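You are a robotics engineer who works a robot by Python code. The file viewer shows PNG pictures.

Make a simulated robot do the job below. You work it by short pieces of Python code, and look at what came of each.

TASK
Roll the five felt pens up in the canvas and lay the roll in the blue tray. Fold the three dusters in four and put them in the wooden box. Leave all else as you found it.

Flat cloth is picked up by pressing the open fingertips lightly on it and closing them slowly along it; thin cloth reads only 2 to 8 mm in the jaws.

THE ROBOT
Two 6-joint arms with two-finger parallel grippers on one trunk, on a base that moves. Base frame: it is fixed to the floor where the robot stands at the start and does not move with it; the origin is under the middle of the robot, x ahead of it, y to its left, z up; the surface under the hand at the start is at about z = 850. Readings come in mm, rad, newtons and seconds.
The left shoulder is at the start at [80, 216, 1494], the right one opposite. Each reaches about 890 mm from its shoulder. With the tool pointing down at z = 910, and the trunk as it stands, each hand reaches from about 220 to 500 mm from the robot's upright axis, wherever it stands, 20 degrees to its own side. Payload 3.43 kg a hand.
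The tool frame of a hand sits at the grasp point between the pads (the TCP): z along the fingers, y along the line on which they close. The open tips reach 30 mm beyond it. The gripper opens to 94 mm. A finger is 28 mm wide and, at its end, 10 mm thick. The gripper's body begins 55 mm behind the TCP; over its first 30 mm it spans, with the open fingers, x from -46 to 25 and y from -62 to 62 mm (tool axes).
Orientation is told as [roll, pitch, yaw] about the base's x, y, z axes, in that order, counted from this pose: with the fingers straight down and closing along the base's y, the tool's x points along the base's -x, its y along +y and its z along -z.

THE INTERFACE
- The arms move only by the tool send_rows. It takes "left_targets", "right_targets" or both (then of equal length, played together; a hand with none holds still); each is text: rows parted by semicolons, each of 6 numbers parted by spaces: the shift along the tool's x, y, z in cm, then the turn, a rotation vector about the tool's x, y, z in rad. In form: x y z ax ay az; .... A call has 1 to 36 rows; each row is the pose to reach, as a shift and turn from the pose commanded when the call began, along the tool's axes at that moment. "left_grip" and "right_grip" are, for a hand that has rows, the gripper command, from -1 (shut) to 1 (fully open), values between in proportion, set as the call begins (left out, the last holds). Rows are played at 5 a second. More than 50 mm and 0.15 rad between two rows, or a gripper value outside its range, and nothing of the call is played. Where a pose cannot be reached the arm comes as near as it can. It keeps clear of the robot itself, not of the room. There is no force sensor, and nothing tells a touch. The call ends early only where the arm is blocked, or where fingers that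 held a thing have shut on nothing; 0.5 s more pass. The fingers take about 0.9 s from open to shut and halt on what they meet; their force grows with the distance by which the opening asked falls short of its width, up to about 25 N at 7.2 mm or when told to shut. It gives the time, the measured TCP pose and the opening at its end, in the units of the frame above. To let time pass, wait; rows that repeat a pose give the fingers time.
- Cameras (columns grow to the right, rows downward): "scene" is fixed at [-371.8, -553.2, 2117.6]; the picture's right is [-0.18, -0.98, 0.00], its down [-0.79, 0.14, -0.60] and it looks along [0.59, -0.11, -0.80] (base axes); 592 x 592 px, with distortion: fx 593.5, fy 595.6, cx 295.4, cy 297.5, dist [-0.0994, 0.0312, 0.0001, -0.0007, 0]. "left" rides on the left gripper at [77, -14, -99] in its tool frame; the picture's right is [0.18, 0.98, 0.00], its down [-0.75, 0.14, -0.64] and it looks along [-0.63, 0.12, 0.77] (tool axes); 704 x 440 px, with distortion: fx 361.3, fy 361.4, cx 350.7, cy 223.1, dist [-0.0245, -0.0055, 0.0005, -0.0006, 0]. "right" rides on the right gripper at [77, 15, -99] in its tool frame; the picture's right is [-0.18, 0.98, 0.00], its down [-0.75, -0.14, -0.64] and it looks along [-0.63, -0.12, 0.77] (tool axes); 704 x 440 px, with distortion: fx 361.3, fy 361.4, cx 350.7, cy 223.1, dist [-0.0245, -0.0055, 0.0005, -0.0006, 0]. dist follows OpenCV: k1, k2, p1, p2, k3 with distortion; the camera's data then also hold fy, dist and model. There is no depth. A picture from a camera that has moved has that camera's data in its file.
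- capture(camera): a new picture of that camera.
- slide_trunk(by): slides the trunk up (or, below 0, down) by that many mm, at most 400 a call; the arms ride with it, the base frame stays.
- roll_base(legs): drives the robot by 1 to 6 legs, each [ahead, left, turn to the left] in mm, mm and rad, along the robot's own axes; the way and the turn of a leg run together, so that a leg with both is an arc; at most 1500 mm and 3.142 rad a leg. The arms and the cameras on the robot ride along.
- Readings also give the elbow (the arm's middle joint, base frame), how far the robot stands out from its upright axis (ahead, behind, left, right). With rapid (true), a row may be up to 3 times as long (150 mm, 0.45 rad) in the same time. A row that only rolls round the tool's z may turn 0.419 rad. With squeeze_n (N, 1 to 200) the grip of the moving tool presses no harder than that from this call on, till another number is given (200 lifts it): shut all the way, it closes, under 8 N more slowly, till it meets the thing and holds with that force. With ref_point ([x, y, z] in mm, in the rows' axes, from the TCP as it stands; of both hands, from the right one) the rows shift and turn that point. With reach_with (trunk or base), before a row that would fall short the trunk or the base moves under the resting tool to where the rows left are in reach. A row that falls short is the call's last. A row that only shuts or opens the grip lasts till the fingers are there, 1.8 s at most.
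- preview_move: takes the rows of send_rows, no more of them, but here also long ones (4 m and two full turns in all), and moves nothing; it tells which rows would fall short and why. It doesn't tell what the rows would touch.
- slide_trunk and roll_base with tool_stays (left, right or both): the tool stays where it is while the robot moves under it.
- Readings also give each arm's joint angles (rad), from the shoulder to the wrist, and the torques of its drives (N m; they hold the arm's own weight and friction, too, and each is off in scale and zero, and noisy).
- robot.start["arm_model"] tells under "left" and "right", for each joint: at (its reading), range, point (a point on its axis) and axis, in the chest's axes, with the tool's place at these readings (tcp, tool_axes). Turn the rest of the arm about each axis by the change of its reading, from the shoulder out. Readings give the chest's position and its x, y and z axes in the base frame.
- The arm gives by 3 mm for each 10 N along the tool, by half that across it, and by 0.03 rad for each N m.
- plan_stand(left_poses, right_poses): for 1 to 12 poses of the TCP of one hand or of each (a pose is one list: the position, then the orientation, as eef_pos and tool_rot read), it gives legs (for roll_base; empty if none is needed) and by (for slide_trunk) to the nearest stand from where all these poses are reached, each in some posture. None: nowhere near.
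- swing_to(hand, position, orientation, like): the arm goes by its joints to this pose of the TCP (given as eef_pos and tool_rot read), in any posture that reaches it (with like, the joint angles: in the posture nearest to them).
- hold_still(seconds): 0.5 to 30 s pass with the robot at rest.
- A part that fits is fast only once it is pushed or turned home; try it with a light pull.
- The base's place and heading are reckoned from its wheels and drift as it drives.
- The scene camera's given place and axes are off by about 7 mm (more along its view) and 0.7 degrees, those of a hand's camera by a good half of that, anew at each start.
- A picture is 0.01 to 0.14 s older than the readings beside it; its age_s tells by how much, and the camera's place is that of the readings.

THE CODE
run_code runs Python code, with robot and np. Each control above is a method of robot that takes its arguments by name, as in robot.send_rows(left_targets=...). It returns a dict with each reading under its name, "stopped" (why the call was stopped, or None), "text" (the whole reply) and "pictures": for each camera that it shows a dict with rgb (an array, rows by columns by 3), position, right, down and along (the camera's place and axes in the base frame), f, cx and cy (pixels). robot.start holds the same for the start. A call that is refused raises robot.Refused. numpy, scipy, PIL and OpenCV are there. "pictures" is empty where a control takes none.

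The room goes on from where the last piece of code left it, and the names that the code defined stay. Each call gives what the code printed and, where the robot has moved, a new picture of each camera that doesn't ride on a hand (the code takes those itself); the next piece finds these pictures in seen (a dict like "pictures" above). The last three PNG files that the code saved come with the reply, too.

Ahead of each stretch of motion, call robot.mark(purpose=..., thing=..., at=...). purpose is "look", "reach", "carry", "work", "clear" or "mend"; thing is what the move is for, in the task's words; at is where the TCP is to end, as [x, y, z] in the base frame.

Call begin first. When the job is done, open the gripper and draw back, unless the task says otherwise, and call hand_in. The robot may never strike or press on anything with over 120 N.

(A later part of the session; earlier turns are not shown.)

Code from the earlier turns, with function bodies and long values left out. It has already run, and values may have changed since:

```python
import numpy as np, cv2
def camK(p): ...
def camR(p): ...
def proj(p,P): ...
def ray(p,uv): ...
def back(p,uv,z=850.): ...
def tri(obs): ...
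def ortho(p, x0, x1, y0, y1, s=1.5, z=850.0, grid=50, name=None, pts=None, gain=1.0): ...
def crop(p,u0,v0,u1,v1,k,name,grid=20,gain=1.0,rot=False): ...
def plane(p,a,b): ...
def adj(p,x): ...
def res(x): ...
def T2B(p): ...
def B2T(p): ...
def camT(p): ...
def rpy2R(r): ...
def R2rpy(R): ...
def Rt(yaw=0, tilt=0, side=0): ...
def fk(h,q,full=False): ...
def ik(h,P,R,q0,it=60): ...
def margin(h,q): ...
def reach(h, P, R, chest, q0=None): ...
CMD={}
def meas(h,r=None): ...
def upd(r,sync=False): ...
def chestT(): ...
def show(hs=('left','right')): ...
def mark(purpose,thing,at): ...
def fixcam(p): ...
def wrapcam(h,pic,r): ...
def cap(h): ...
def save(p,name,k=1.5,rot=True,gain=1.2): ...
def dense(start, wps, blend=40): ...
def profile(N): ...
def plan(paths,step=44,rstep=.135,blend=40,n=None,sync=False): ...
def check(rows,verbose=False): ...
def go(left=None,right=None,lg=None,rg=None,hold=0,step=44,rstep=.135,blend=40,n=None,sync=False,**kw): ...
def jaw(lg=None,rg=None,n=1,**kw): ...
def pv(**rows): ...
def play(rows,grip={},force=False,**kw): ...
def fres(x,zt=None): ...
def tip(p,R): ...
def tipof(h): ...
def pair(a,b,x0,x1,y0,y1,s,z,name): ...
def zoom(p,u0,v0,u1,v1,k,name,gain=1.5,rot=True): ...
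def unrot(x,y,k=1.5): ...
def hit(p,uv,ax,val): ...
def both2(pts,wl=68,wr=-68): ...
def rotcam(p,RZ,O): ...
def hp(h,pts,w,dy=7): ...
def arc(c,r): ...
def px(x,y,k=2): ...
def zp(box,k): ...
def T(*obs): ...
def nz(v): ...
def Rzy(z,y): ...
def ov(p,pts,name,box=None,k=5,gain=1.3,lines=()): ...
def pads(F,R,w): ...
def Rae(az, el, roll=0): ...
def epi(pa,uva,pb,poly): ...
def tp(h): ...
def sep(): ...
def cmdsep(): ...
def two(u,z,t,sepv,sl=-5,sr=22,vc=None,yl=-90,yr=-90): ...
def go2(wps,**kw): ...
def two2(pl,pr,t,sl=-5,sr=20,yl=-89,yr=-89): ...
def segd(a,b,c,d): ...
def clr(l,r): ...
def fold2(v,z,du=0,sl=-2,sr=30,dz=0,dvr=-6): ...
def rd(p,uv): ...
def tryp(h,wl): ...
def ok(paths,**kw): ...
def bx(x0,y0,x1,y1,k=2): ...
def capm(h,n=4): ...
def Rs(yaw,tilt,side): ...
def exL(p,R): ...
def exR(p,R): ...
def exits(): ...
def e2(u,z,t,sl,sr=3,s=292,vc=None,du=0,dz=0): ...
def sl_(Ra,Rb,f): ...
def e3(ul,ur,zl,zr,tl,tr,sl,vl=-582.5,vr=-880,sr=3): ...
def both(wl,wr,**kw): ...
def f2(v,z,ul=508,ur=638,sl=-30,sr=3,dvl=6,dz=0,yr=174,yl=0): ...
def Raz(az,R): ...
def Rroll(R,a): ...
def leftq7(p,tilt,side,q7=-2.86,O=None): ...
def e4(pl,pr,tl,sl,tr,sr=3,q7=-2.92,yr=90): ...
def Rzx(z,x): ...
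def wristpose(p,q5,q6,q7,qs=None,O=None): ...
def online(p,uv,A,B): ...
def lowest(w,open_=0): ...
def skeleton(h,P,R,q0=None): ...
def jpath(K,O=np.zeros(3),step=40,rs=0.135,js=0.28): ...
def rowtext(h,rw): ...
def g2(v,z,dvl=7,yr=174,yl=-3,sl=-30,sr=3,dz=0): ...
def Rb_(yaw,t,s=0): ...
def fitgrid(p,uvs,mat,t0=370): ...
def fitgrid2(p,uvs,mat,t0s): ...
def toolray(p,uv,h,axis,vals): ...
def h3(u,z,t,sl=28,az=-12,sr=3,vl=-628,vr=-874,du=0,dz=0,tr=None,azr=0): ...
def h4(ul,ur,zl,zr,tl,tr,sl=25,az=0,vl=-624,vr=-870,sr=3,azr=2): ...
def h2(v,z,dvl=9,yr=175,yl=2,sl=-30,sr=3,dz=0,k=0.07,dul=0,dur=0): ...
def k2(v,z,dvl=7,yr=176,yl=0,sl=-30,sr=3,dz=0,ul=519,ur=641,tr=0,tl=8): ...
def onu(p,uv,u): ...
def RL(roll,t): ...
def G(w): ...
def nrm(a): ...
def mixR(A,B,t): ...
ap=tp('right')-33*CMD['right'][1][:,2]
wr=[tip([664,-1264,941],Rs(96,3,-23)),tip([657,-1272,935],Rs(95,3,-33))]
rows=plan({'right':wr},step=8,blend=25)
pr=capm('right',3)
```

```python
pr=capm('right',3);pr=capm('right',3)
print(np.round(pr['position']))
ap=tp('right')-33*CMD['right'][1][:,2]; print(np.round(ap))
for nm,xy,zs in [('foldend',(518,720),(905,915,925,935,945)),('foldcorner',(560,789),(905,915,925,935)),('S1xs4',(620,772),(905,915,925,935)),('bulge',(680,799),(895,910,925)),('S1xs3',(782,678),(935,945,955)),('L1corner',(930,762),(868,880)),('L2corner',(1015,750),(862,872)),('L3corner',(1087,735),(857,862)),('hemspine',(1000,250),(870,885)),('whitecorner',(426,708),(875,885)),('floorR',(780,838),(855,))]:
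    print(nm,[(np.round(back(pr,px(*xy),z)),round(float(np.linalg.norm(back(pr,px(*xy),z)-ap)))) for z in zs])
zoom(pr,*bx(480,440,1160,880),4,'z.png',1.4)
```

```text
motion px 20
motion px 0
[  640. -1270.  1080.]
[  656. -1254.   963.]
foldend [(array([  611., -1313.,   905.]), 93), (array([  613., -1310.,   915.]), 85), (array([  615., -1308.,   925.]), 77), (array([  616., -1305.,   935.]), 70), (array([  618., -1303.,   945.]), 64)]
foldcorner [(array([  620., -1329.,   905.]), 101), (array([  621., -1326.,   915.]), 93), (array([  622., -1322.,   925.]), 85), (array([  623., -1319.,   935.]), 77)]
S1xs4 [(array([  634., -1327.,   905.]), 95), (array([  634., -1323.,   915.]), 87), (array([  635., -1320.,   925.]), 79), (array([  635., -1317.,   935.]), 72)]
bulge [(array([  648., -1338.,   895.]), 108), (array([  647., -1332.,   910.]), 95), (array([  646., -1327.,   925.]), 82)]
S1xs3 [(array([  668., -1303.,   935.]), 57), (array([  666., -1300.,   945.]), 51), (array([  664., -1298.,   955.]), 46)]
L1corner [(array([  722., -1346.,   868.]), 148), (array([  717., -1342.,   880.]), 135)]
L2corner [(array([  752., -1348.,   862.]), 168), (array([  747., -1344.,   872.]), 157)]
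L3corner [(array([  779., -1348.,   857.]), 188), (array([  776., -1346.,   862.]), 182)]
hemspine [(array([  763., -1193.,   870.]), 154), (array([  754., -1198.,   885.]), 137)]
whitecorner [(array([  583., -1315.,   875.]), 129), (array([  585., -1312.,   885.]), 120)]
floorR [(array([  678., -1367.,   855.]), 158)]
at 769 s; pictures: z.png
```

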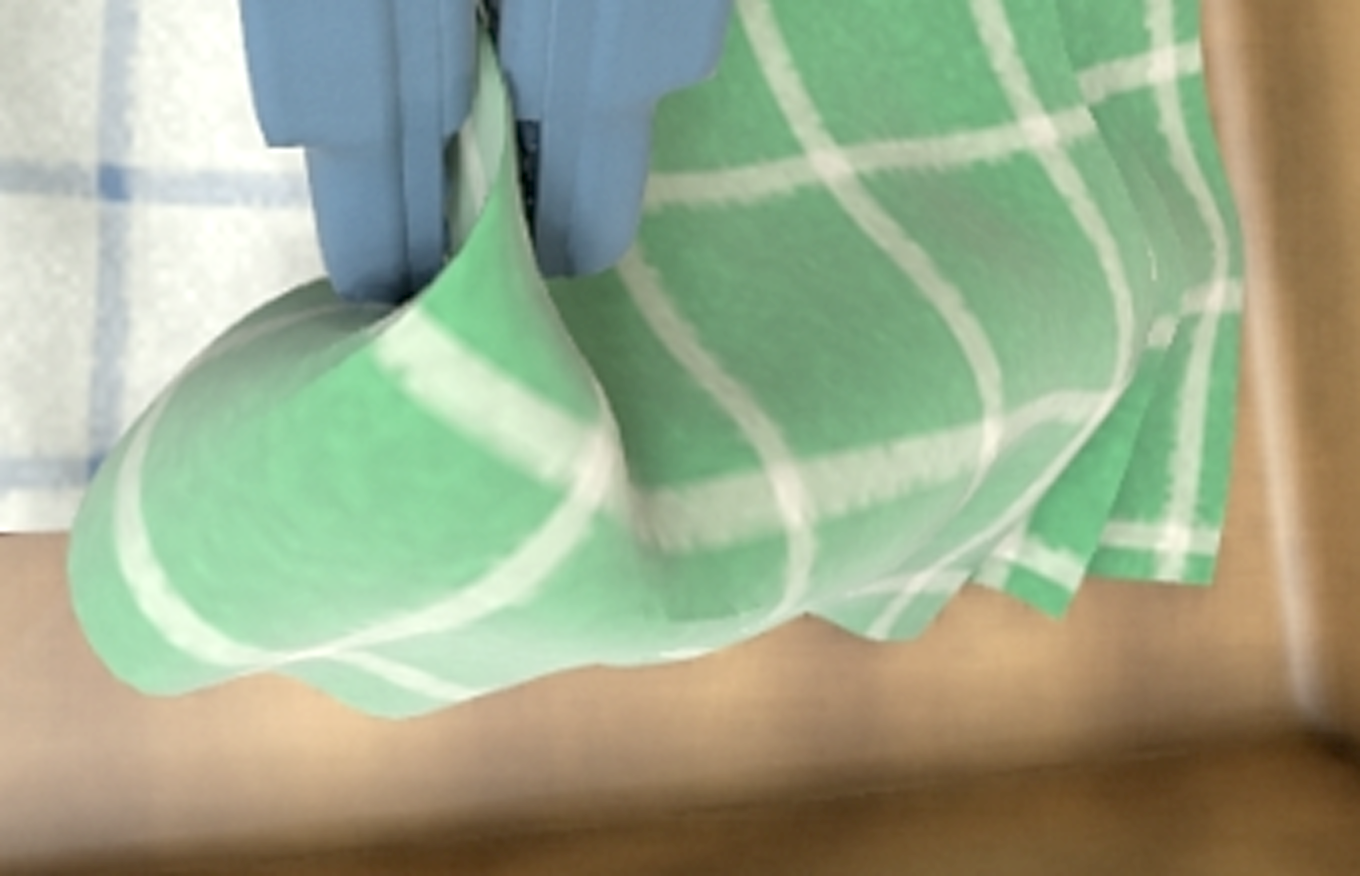

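```python
wr=[tip([649,-1275,918],Rs(93,4,-22)),tip([641,-1272,903],Rs(92,6,-11)),tip([637,-1258,899],Rs(91,8,-6))]
rows=plan({'right':wr},step=8,blend=12); print(pv(**rows)); check(rows,True)
mark('carry','green duster',wr[-1][0])
r=play(rows,{})
show(('right',))
pr=capm('right',2); pr=capm('right',3); pr=capm('right',3)
save(pr,'r.png',2,gain=1.3)
```

```text
every row is in reach
right 7 rows; margin 0.67 jump 0.11 end [ 0.6   0.46  0.    1.06 -0.01 -1.34 -2.17]
right at [  631.5 -1253.8   927.7] err [-1.4  1.1 -0.8] [ 0.001  0.005 -0.001] w 6.7 q [ 0.6   0.46  0.    1.06 -0.01 -1.35 -2.17]
t 770.4 stopped None chest [ 101.8 -734.2 1493.4]
motion px 0
motion px 3314
motion px 10769
at 771 s; pictures: scene, r.png
```

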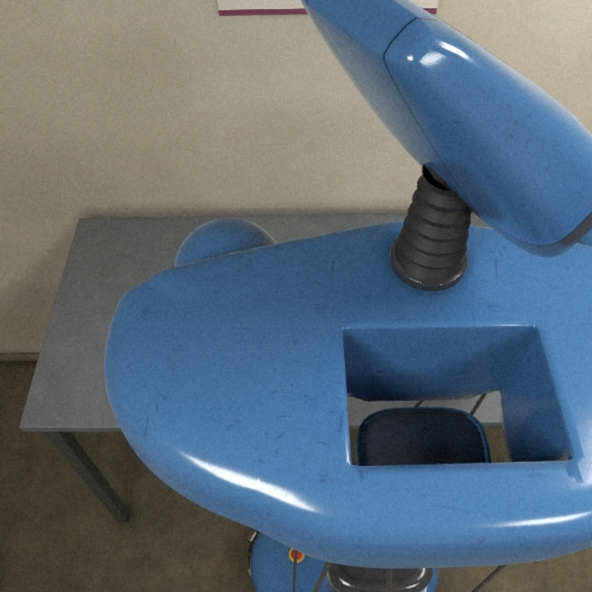

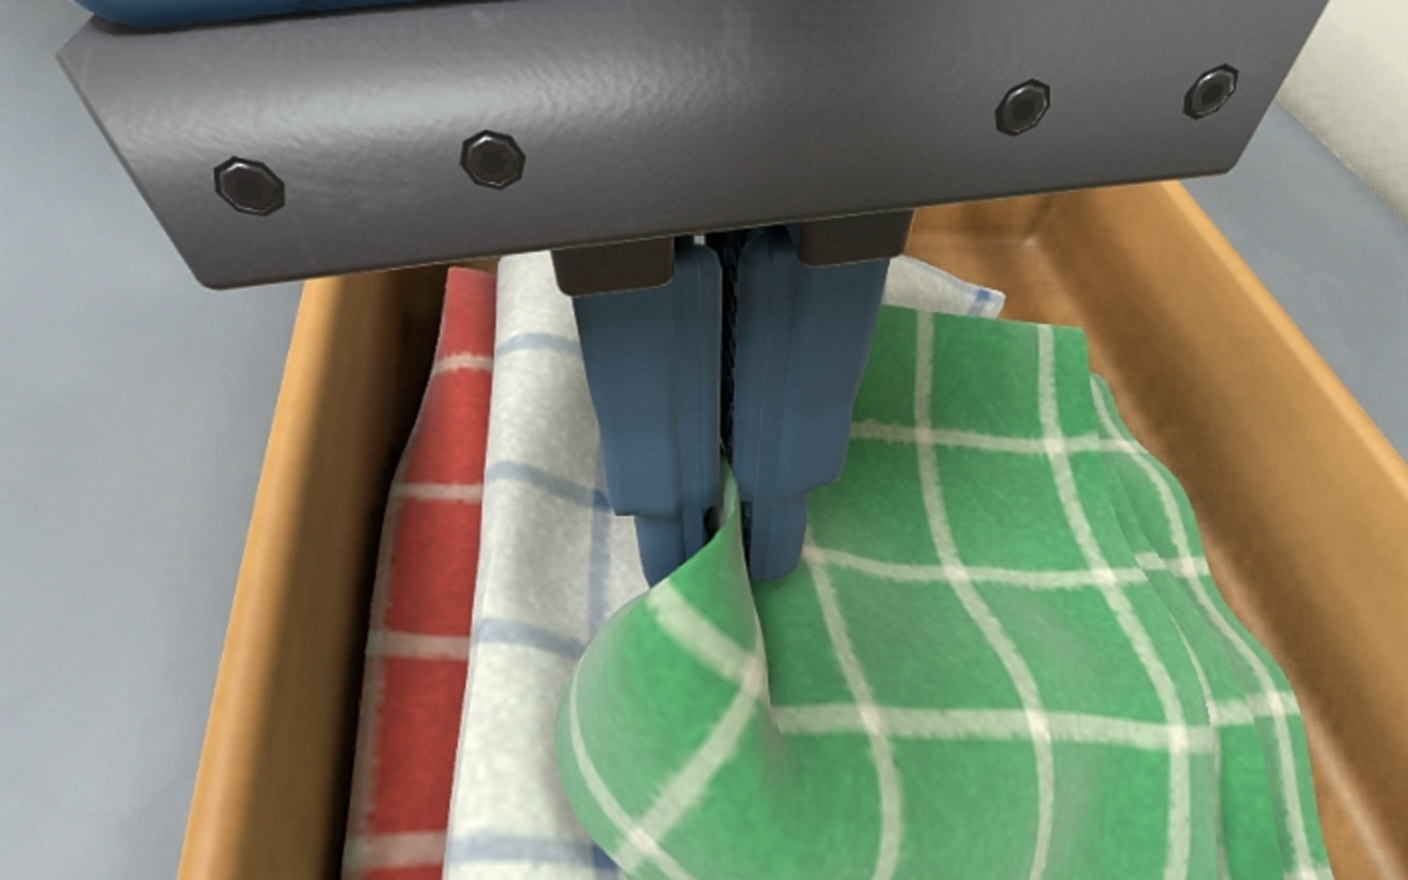

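```python
pr=capm('right',3);pr=capm('right',3)
print(np.round(pr['position']))
ap=tp('right')-33*CMD['right'][1][:,2]; print(np.round(ap))
for nm,xy,zs in [('foldend',(556,740),(865,875,885,895)),('foldend2',(590,655),(865,875,885,895)),('edge',(615,868),(865,875,885,895)),('S1xs4',(640,840),(875,885,895)),('S1xs3',(752,680),(900,910,920)),('S2xs3',(875,720),(872,882)),('S3xs3',(1040,730),(868,878)),('hemspine',(1083,328),(870,885)),('L1',(1213,742),(868,)),('L2',(1250,712),(866,)),('L3',(1298,702),(860,)),('whitestripe',(520,848),(875,885))]:
    print(nm,[(np.round(back(pr,px(*xy),z)),round(float(np.linalg.norm(back(pr,px(*xy),z)-ap)))) for z in zs])
zoom(pr,*bx(440,440,1000,880),5,'z.png',1.4)
```

```text
motion px 5509
motion px 154509
[  603. -1321.  1026.]
[  632. -1255.   931.]
foldend [(array([  603., -1287.,   865.]), 80), (array([  603., -1289.,   875.]), 73), (array([  603., -1291.,   885.]), 66), (array([  603., -1294.,   895.]), 61)]
foldend2 [(array([  611., -1270.,   865.]), 72), (array([  611., -1274.,   875.]), 63), (array([  610., -1277.,   885.]), 56), (array([  610., -1280.,   895.]), 50)]
edge [(array([  612., -1312.,   865.]), 90), (array([  612., -1313.,   875.]), 84), (array([  611., -1313.,   885.]), 78), (array([  611., -1314.,   895.]), 73)]
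S1xs4 [(array([  617., -1309.,   875.]), 80), (array([  616., -1310.,   885.]), 74), (array([  615., -1311.,   895.]), 69)]
S1xs3 [(array([  637., -1289.,   900.]), 47), (array([  634., -1292.,   910.]), 43), (array([  632., -1294.,   920.]), 41)]
S2xs3 [(array([  669., -1294.,   872.]), 80), (array([  665., -1296.,   882.]), 72)]
S3xs3 [(array([  709., -1301.,   868.]), 110), (array([  703., -1302.,   878.]), 100)]
hemspine [(array([  782., -1181.,   870.]), 178), (array([  765., -1195.,   885.]), 153)]
L1 [(array([  752., -1310.,   868.]), 147)]
L2 [(array([  769., -1305.,   866.]), 160)]
L3 [(array([  792., -1304.,   860.]), 181)]
whitestripe [(array([  595., -1307.,   875.]), 85), (array([  596., -1308.,   885.]), 80)]
at 771 s; pictures: z.png
```

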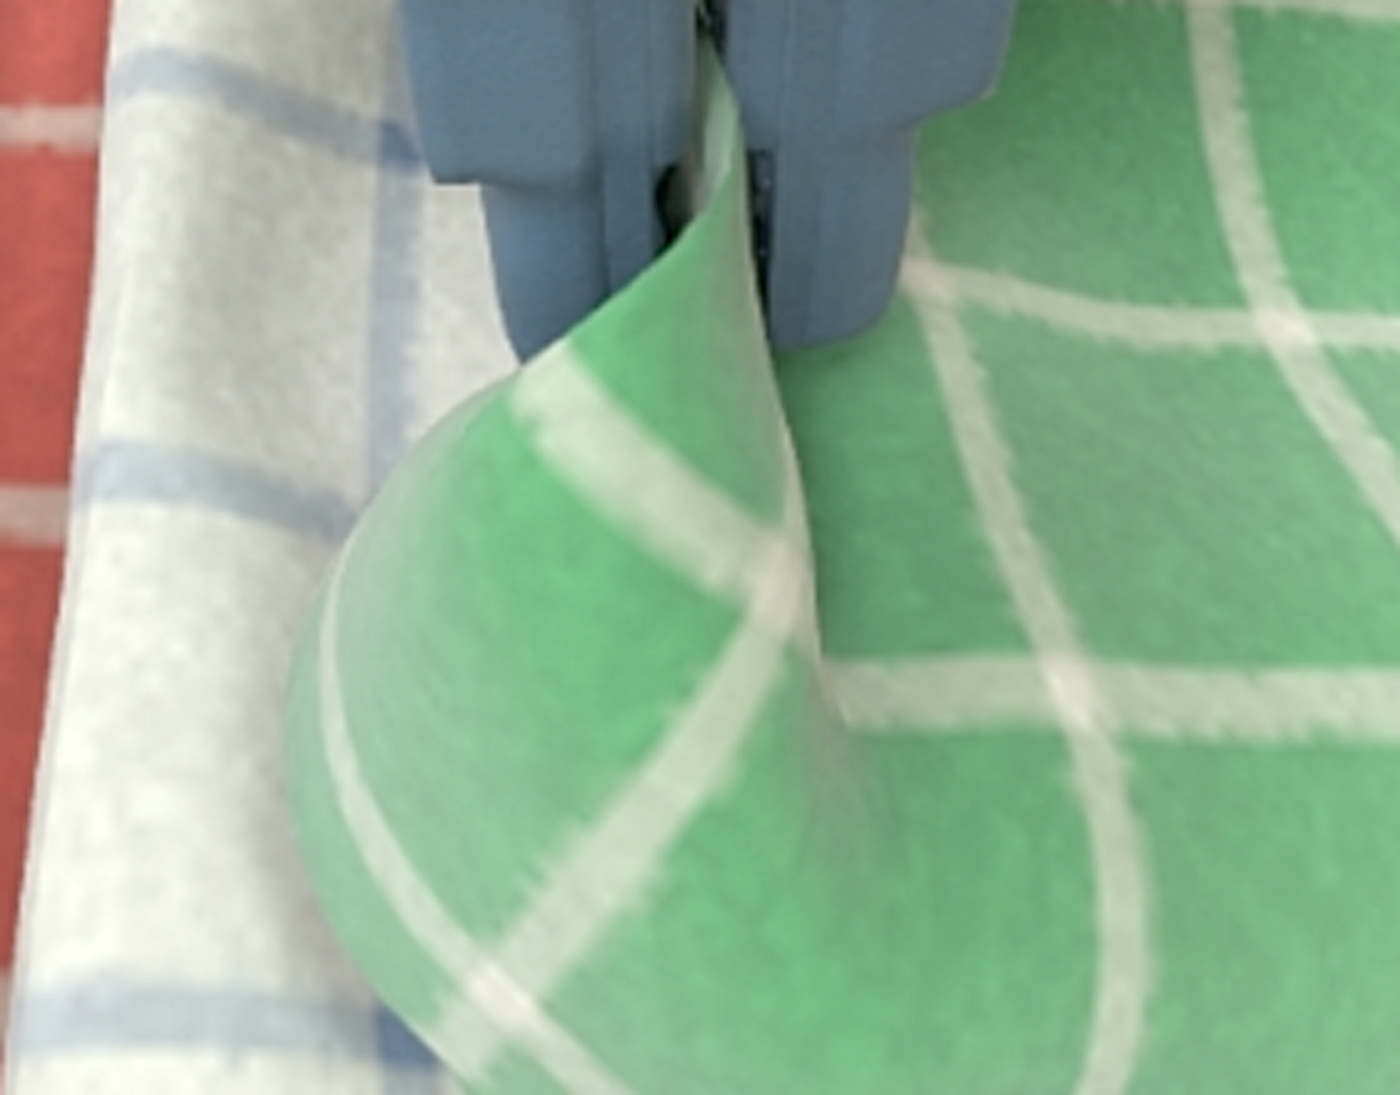

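```python
wr=[tip([636,-1240,895],Rs(90,9,-6)),tip([635,-1222,888],Rs(89,10,-6))]
rows=plan({'right':wr},step=7,blend=12); print(pv(**rows))
mark('carry','green duster',wr[-1][0])
r=play(rows,{})
show(('right',))
pr=capm('right',2); pr=capm('right',3); pr=capm('right',3)
save(pr,'r.png',2,gain=1.3)
```

```text
every row is in reach
right at [  628.4 -1218.3   916.3] err [-1.4  0.6 -1.1] [-0.003  0.002  0.003] w 6.7 q [ 0.55  0.36  0.    1.16 -0.   -1.33 -2.09]
t 772.7 stopped None chest [ 101.6 -734.1 1493.4]
motion px 0
motion px 0
motion px 0
at 773 s; pictures: scene, r.png
```

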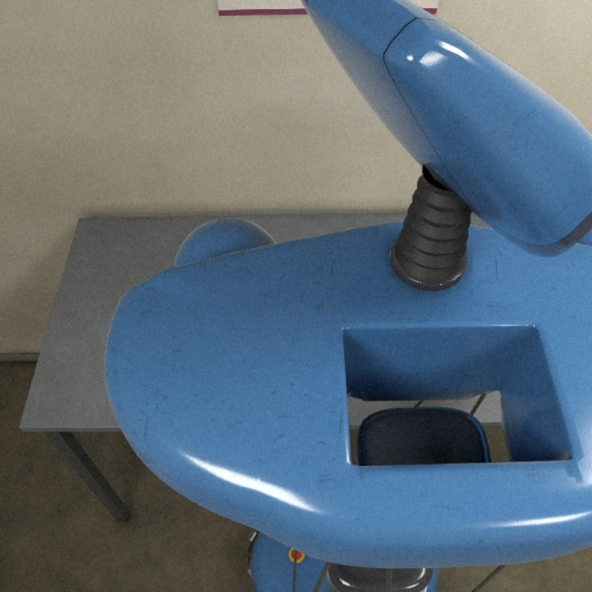

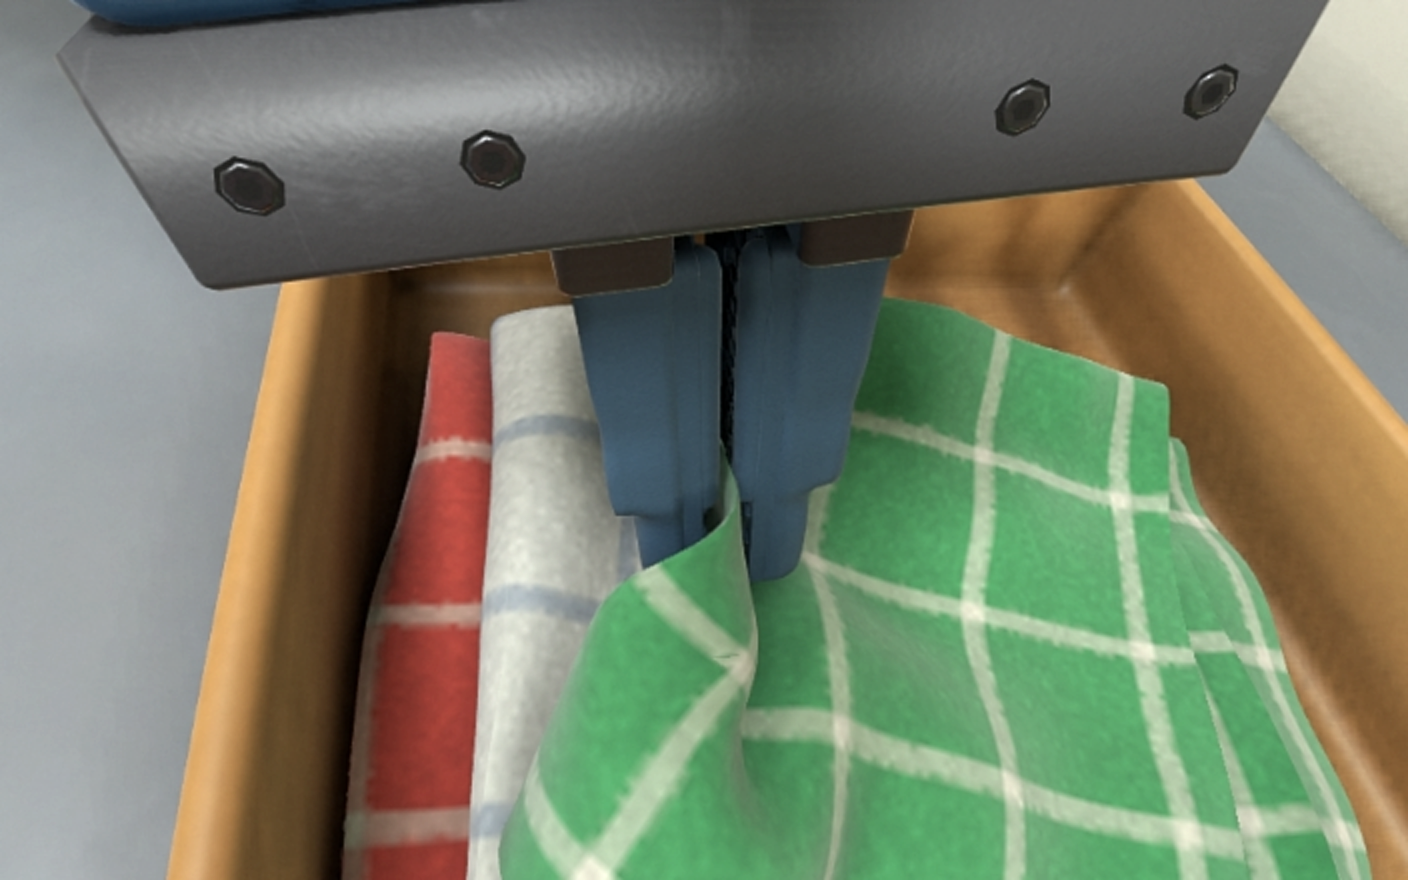

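```python
print(np.round(pr['position']))
ap=tp('right')-33*CMD['right'][1][:,2]; print(np.round(ap))
for nm,xy,zs in [('foldend',(500,850),(865,875,885,895)),('foldxs4',(530,790),(865,875,885,895)),('foldxs3',(640,578),(900,910,920)),('S1xs4',(590,875),(875,885,895)),('S1xs3',(742,662),(890,900,910)),('S2xs3',(840,735),(872,882)),('S3xs3',(1012,787),(868,878)),('S4xs3',(1185,832),(868,878)),('S2xs2',(815,560),(872,882)),('S3xs2',(972,610),(872,882)),('S4xs2',(1140,650),(868,878)),('hemspine',(1167,386),(870,880)),('L1',(1192,656),(868,)),('L3',(1284,662),(860,))]:
    print(nm,[(np.round(back(pr,px(*xy),z)),round(float(np.linalg.norm(back(pr,px(*xy),z)-ap)))) for z in zs])
ortho(pr,540,820,-1380,-1090,s=3.5,z=874,name='o.png',gain=1.3)
```

```text
[  595. -1285.  1014.]
[  629. -1219.   920.]
foldend [(array([  590., -1270.,   865.]), 85), (array([  590., -1271.,   875.]), 80), (array([  590., -1272.,   885.]), 75), (array([  591., -1273.,   895.]), 72)]
foldxs4 [(array([  595., -1261.,   865.]), 78), (array([  595., -1263.,   875.]), 72), (array([  595., -1264.,   885.]), 67), (array([  595., -1266.,   895.]), 64)]
foldxs3 [(array([  615., -1237.,   900.]), 31), (array([  614., -1241.,   910.]), 29), (array([  612., -1245.,   920.]), 32)]
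S1xs4 [(array([  604., -1277.,   875.]), 78), (array([  603., -1278.,   885.]), 74), (array([  603., -1278.,   895.]), 70)]
S1xs3 [(array([  633., -1250.,   890.]), 44), (array([  630., -1253.,   900.]), 40), (array([  627., -1256.,   910.]), 39)]
S2xs3 [(array([  655., -1262.,   872.]), 70), (array([  651., -1264.,   882.]), 63)]
S3xs3 [(array([  690., -1277.,   868.]), 99), (array([  683., -1278.,   878.]), 91)]
S4xs3 [(array([  725., -1293.,   868.]), 132), (array([  716., -1292.,   878.]), 122)]
S2xs2 [(array([  661., -1225.,   872.]), 58), (array([  656., -1229.,   882.]), 48)]
S3xs2 [(array([  694., -1241.,   872.]), 84), (array([  687., -1245.,   882.]), 74)]
S4xs2 [(array([  737., -1256.,   868.]), 125), (array([  727., -1258.,   878.]), 114)]
hemspine [(array([  796., -1179.,   870.]), 178), (array([  782., -1187.,   880.]), 161)]
L1 [(array([  751., -1259.,   868.]), 138)]
L3 [(array([  787., -1263.,   860.]), 175)]
at 773 s; pictures: o.png
```

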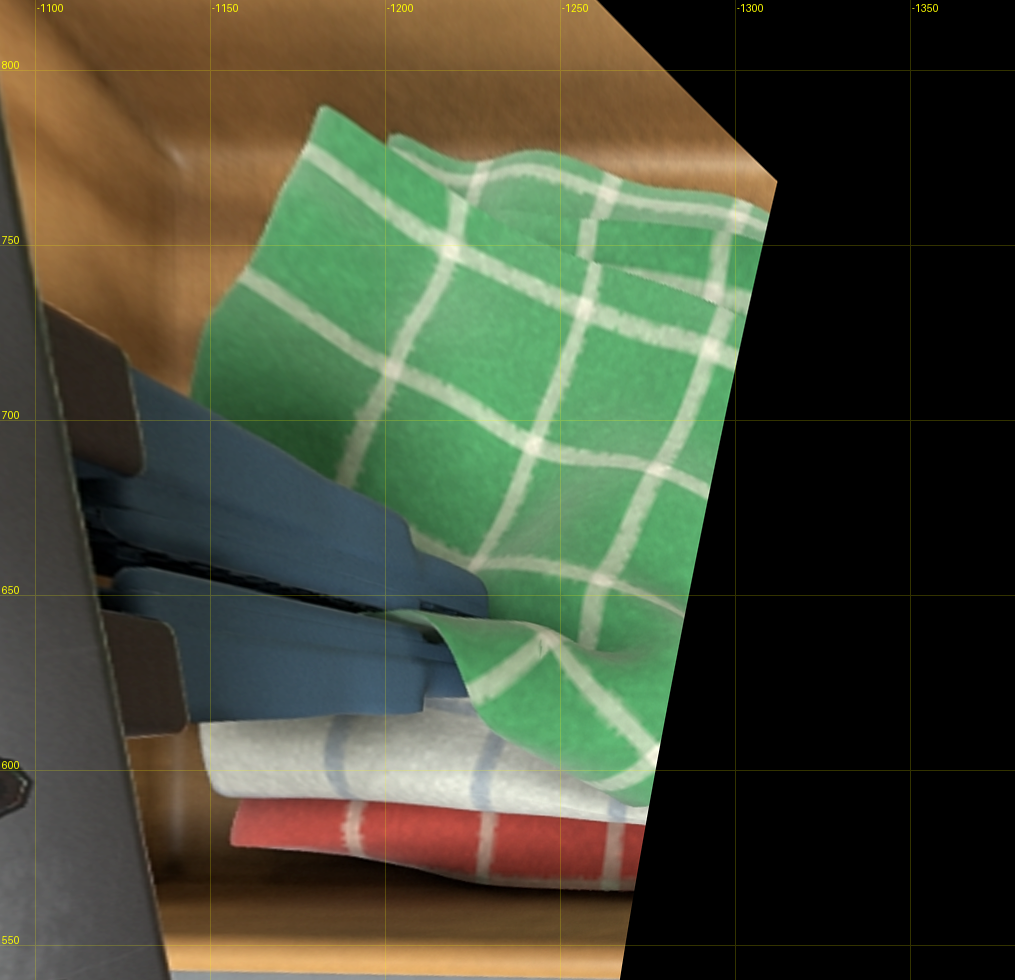

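```python
wr=[tip([627,-1218,887],Rs(89,16,-3)),tip([619,-1215,885],Rs(89,22,0))]
rows=plan({'right':wr},step=6,blend=12); print(pv(**rows))
mark('carry','green duster',wr[-1][0])
r=play(rows,{})
show(('right',))
pr=capm('right',2); pr=capm('right',3); pr=capm('right',3)
save(pr,'r.png',2,gain=1.3)
ortho(pr,540,820,-1380,-1090,s=3.5,z=874,name='o.png',gain=1.3)
```

```text
every row is in reach
right at [  607.  -1214.9   912.4] err [-0.8  0.1 -0.4] [ 0.004  0.004 -0.004] w 6.7 q [ 0.66  0.24  0.    1.3   0.24 -1.24 -2.25]
t 774.6 stopped None chest [ 101.7 -734.1 1493.4]
motion px 0
motion px 0
motion px 15766
at 775 s; pictures: scene, r.png, o.png
```

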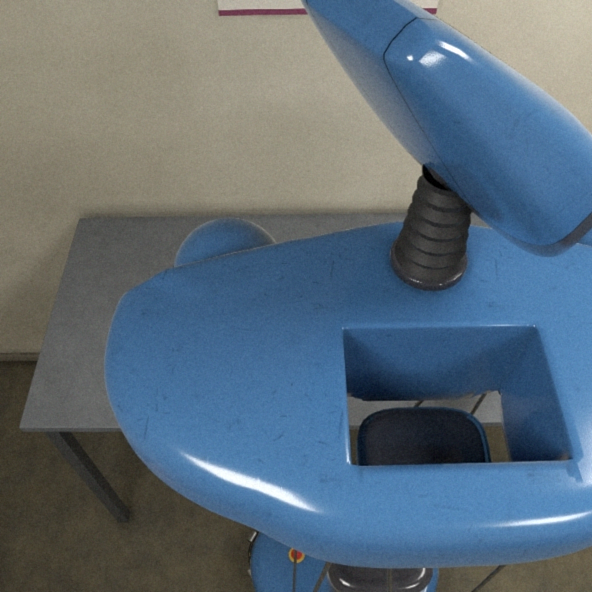

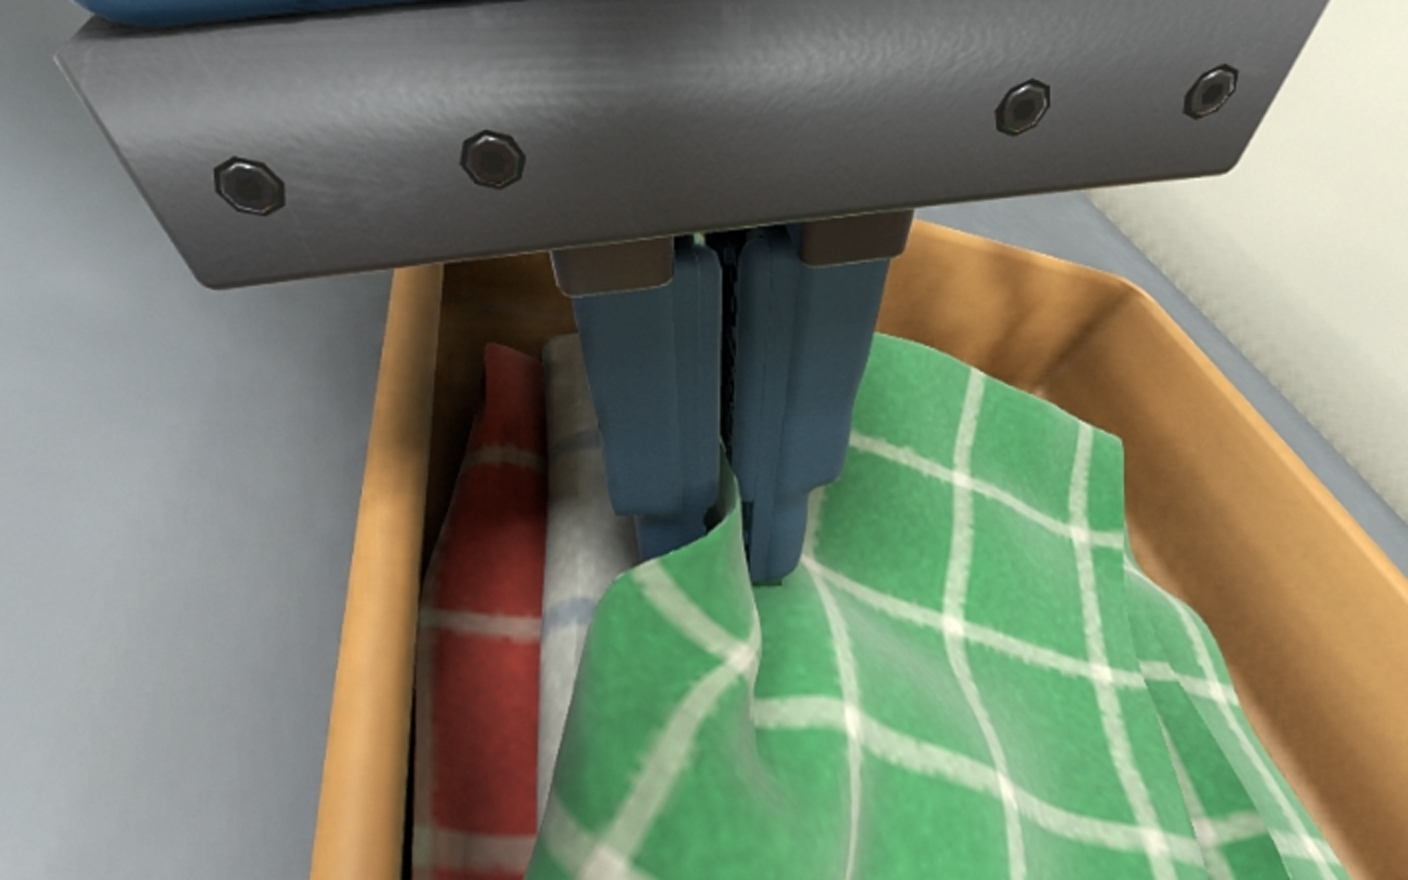

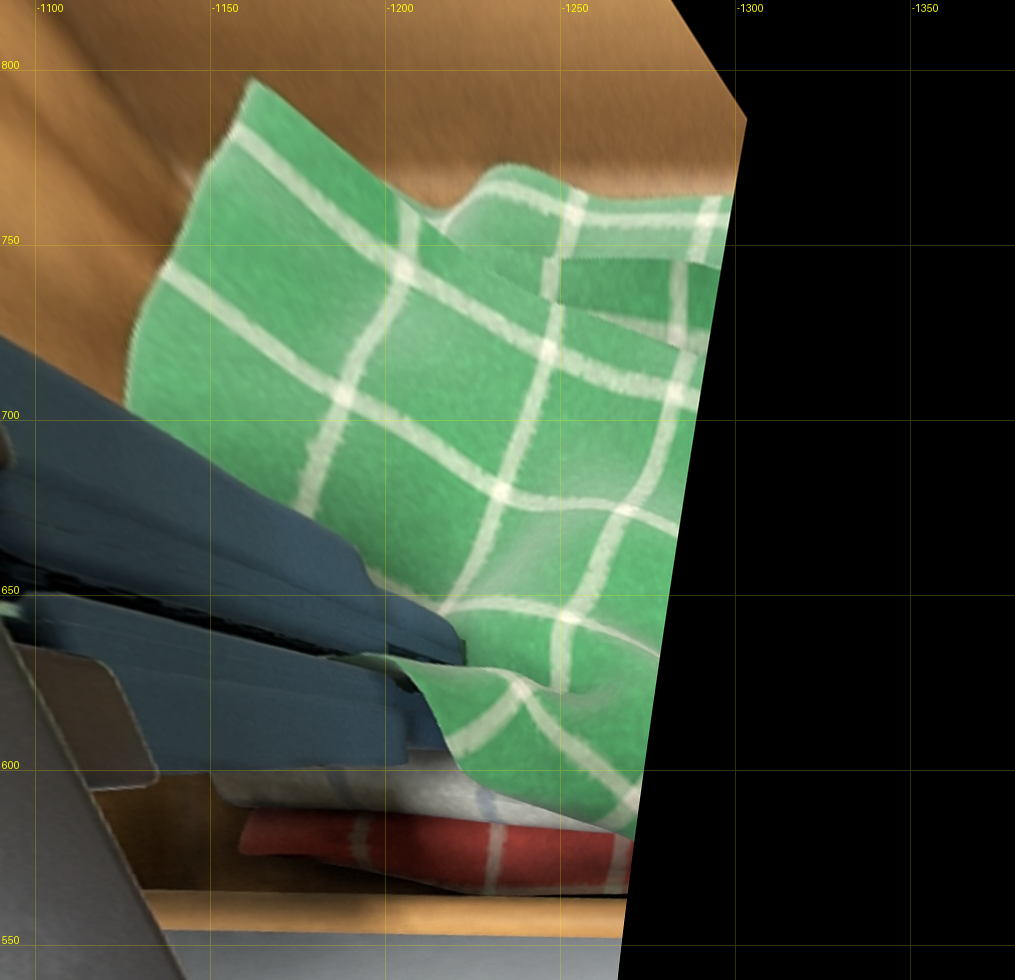

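```python
wr=[tip([610,-1215,898],Rs(89,22,0)),tip([602,-1215,935],Rs(89,20,-3)),tip([622,-1225,985],Rs(90,12,-14)),tip([655,-1232,1020],Rs(90,6,-24))]
mark('clear','green duster',wr[-1][0])
r=jaw(rg=28)
rows=plan({'right':wr},step=15,blend=15); print(pv(**rows))
r=play(rows,{})
show(('right',))
pr=capm('right',2); pr=capm('right',3); pr=capm('right',3)
save(pr,'r.png',2,gain=1.3)
ortho(pr,540,820,-1380,-1090,s=3.5,z=878,name='o.png',gain=1.3)
```

```text
every row is in reach
right at [  652.2 -1218.8  1046.9] err [ 0.1  1.  -0.4] [ 0.003  0.008 -0.004] w 27.6 q [ 0.4   0.4   0.    1.48 -0.35 -1.62 -2.  ]
t 778.7 stopped None chest [ 101.8 -734.  1493.4]
motion px 0
motion px 0
motion px 0
at 779 s; pictures: scene, r.png, o.png
```

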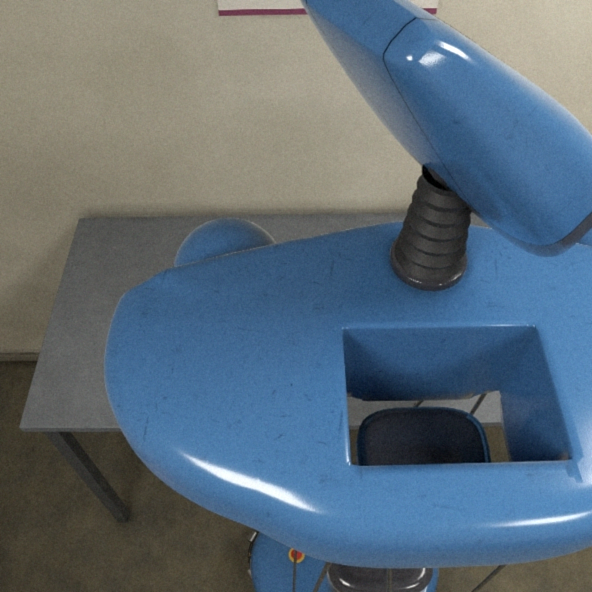

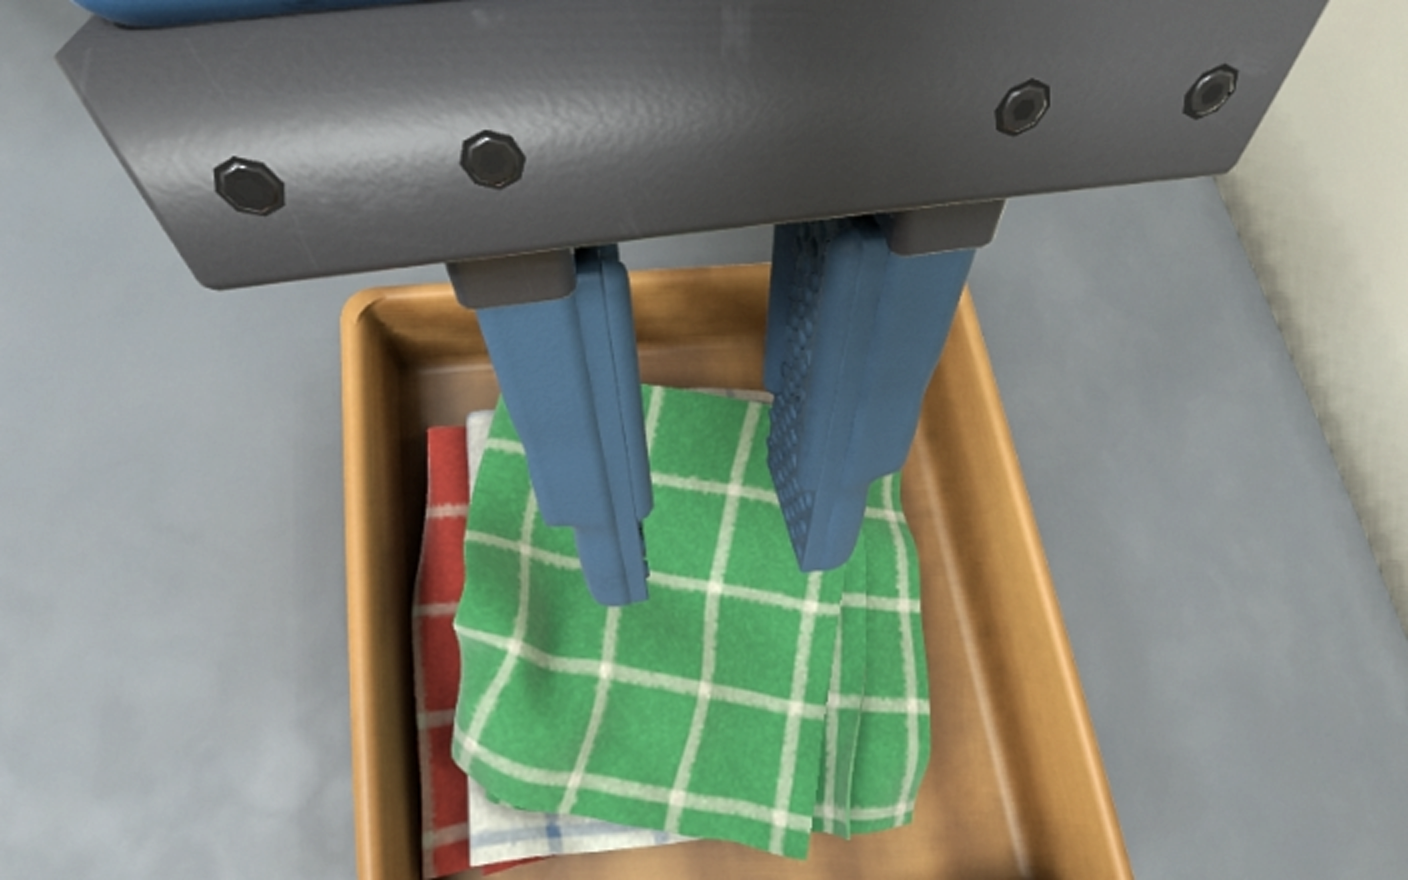

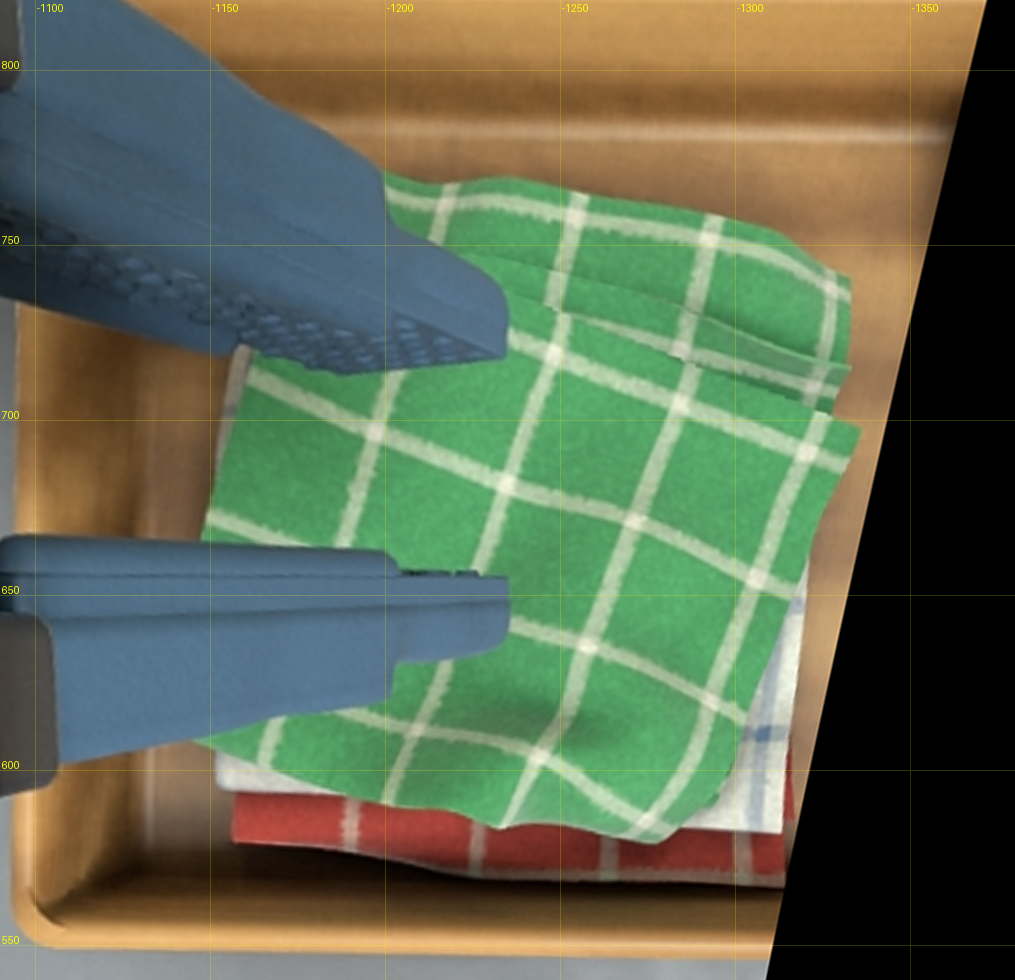

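```python
prA=pr
for u,v,z,t,s in [(698,-1288,868,0,0),(712,-1288,880,0,0),(698,-1288,868,5,-3),(712,-1288,880,8,-5)]:
    w=tip([u,v,z],Rs(72,t,s))
    rr=plan({'right':[tip([u,v,930],Rs(72,t,s)),w]},step=30,blend=20)
    print(u,v,z,t,s,pv(**rr)[:260]); check(rr,True)
zoom(pr,*bx(420,560,960,880),5,'z.png',1.3)
```

```text
698 -1288 868 0 0 right hand would fall short: row 5, 6, 7, 8 (row 5: the arm is stretched; short by 12.0 mm and 0.052 rad; the last pose is in reach with the trunk moved by -100.0 mm; with reach_with the robot looks for a place from which the rows are in reach)
UNREACHABLE right 4 [  696. -1286.   957.] [ 0.58  1.06  0.    0.04  0.   -1.09 -1.84] 14.6
right 8 rows; margin 0.01 jump 0.6 end [ 0.58  1.06  0.    0.04  0.   -1.09 -1.84]
712 -1288 880 0 0 right hand would fall short: row 5, 6, 7, 8 (row 5: the arm is stretched; short by 12.0 mm and 0.052 rad; the last pose is in reach with the trunk moved by -150.0 mm; with reach_with the robot looks for a place from which the rows are in reach)
UNREACHABLE right 4 [  707. -1283.   965.] [ 0.57  1.06  0.    0.07 -0.02 -1.11 -1.82] 16.3
right 8 rows; margin 0.03 jump 0.6 end [ 0.57  1.06  0.    0.07 -0.02 -1.11 -1.82]
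698 -1288 868 5 -3 right hand would fall short: row 6, 7, 8 (row 6: the arm is stretched; short by 15.0 mm and 0.0 rad; the last pose is in reach with the trunk moved by -50.0 mm; with reach_with the robot looks for a place from which the rows are in reach)
UNREACHABLE right 5 [  695. -1286.   930.] [ 0.59  0.8   0.    0.48  0.   -1.17 -1.84] 9.6
right 8 rows; margin 0.42 jump 0.35 end [ 0.59  0.8   0.    0.48  0.   -1.17 -1.84]
712 -1288 880 8 -5 right hand would fall short: row 6, 7, 8 (row 6: the arm is stretched; short by 3.0 mm and 0.0 rad; the last pose is in reach with the trunk moved by -150.0 mm; with reach_with the robot looks for a place from which the rows are in reach)
UNREACHABLE right 5 [  708. -1285.   940.] [ 0.57  0.86  0.    0.36  0.   -1.06 -1.82] 2.8
right 8 rows; margin 0.33 jump 0.28 end [ 0.57  0.86  0.    0.36  0.   -1.06 -1.82]
at 779 s; pictures: scene, z.png
```

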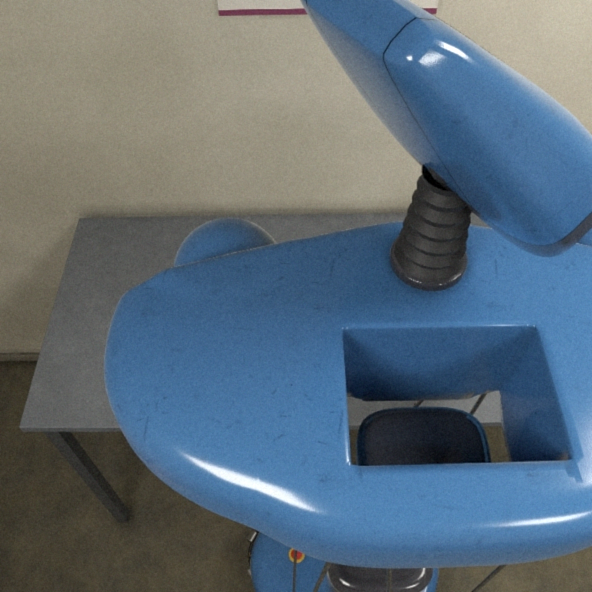

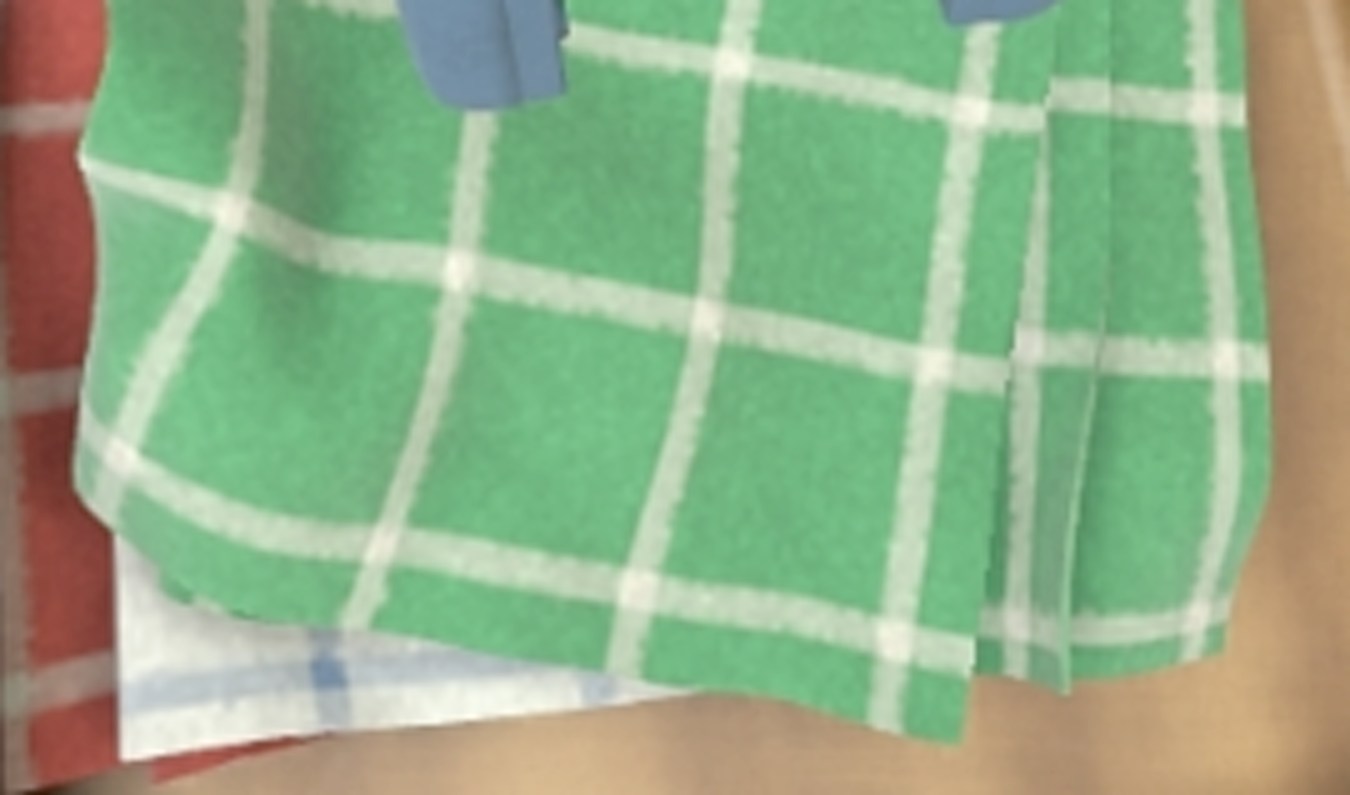

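```python
w=tip([694,-1286,1025],Rs(72,1,0))
rr=plan({'right':[w]},step=26); print(pv(**rr)); check(rr,True)
mark('mend','green duster',w[0]-np.array([0,0,110]))
r=play(rr,{'right':44})
prB=capm('right',2); prB=capm('right',3); prB=capm('right',3)
z0=chestT()[2] if np.ndim(chestT())==1 else None
m0={h:meas(h)[0].copy() for h in ('left','right')}
r=robot.slide_trunk(by=-110); upd(r)
print(r['stopped'], z0, chestT())
for h in ('left','right'):
    print(h,np.round(meas(h)[0]-m0[h],1))
```

```text
every row is in reach
right 6 rows; margin 0.34 jump 0.15 end [ 0.59  0.82  0.    0.83  0.01 -1.63 -1.84]
motion px 0
motion px 0
motion px 0
Traceback (most recent call last):
  File "code419", line 6, in <module>
    z0=chestT()[2] if np.ndim(chestT())==1 else None
                      ~~~~~~~^^^^^^^^^^
ValueError: setting an array element with a sequence. The requested array has an inhomogeneous shape after 2 dimensions. The detected shape was (2, 3) + inhomogeneous part.
at 780 s; pictures: scene
```

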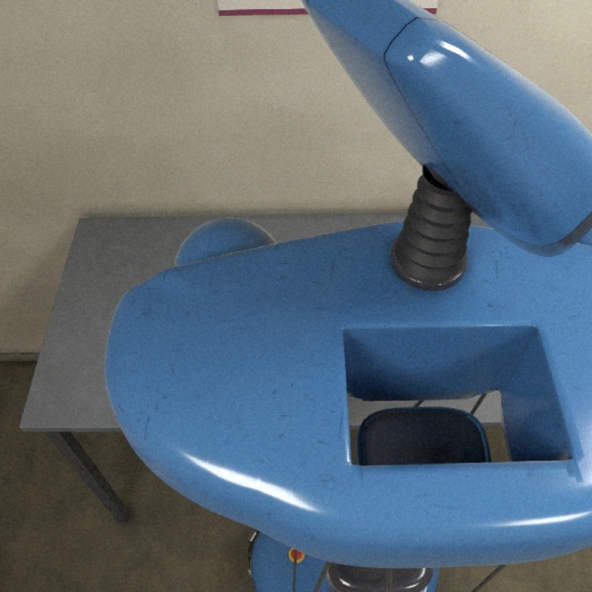

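```python
print(chestT()[0]); show()
save(prB,'r.png',2,gain=1.3)
```

```text
[ 101.93644732 -734.35392741 1493.4       ]
left at [ 484.3 -620.8 1083.5] err [ 0.3 -0.8 -0.5] [-0.002 -0.004  0.005] w 93.9 q [-0.52 -0.37  0.    2.39 -0.31 -1.44 -0.68]
right at [  693.3 -1286.2  1054.2] err [-0.2 -0.2 -0.8] [ 0.005  0.003 -0.004] w 43.5 q [ 0.59  0.82  0.    0.82  0.01 -1.64 -1.84]
t 780.2 stopped None chest [ 101.9 -734.4 1493.4]
at 780 s; pictures: r.png
```

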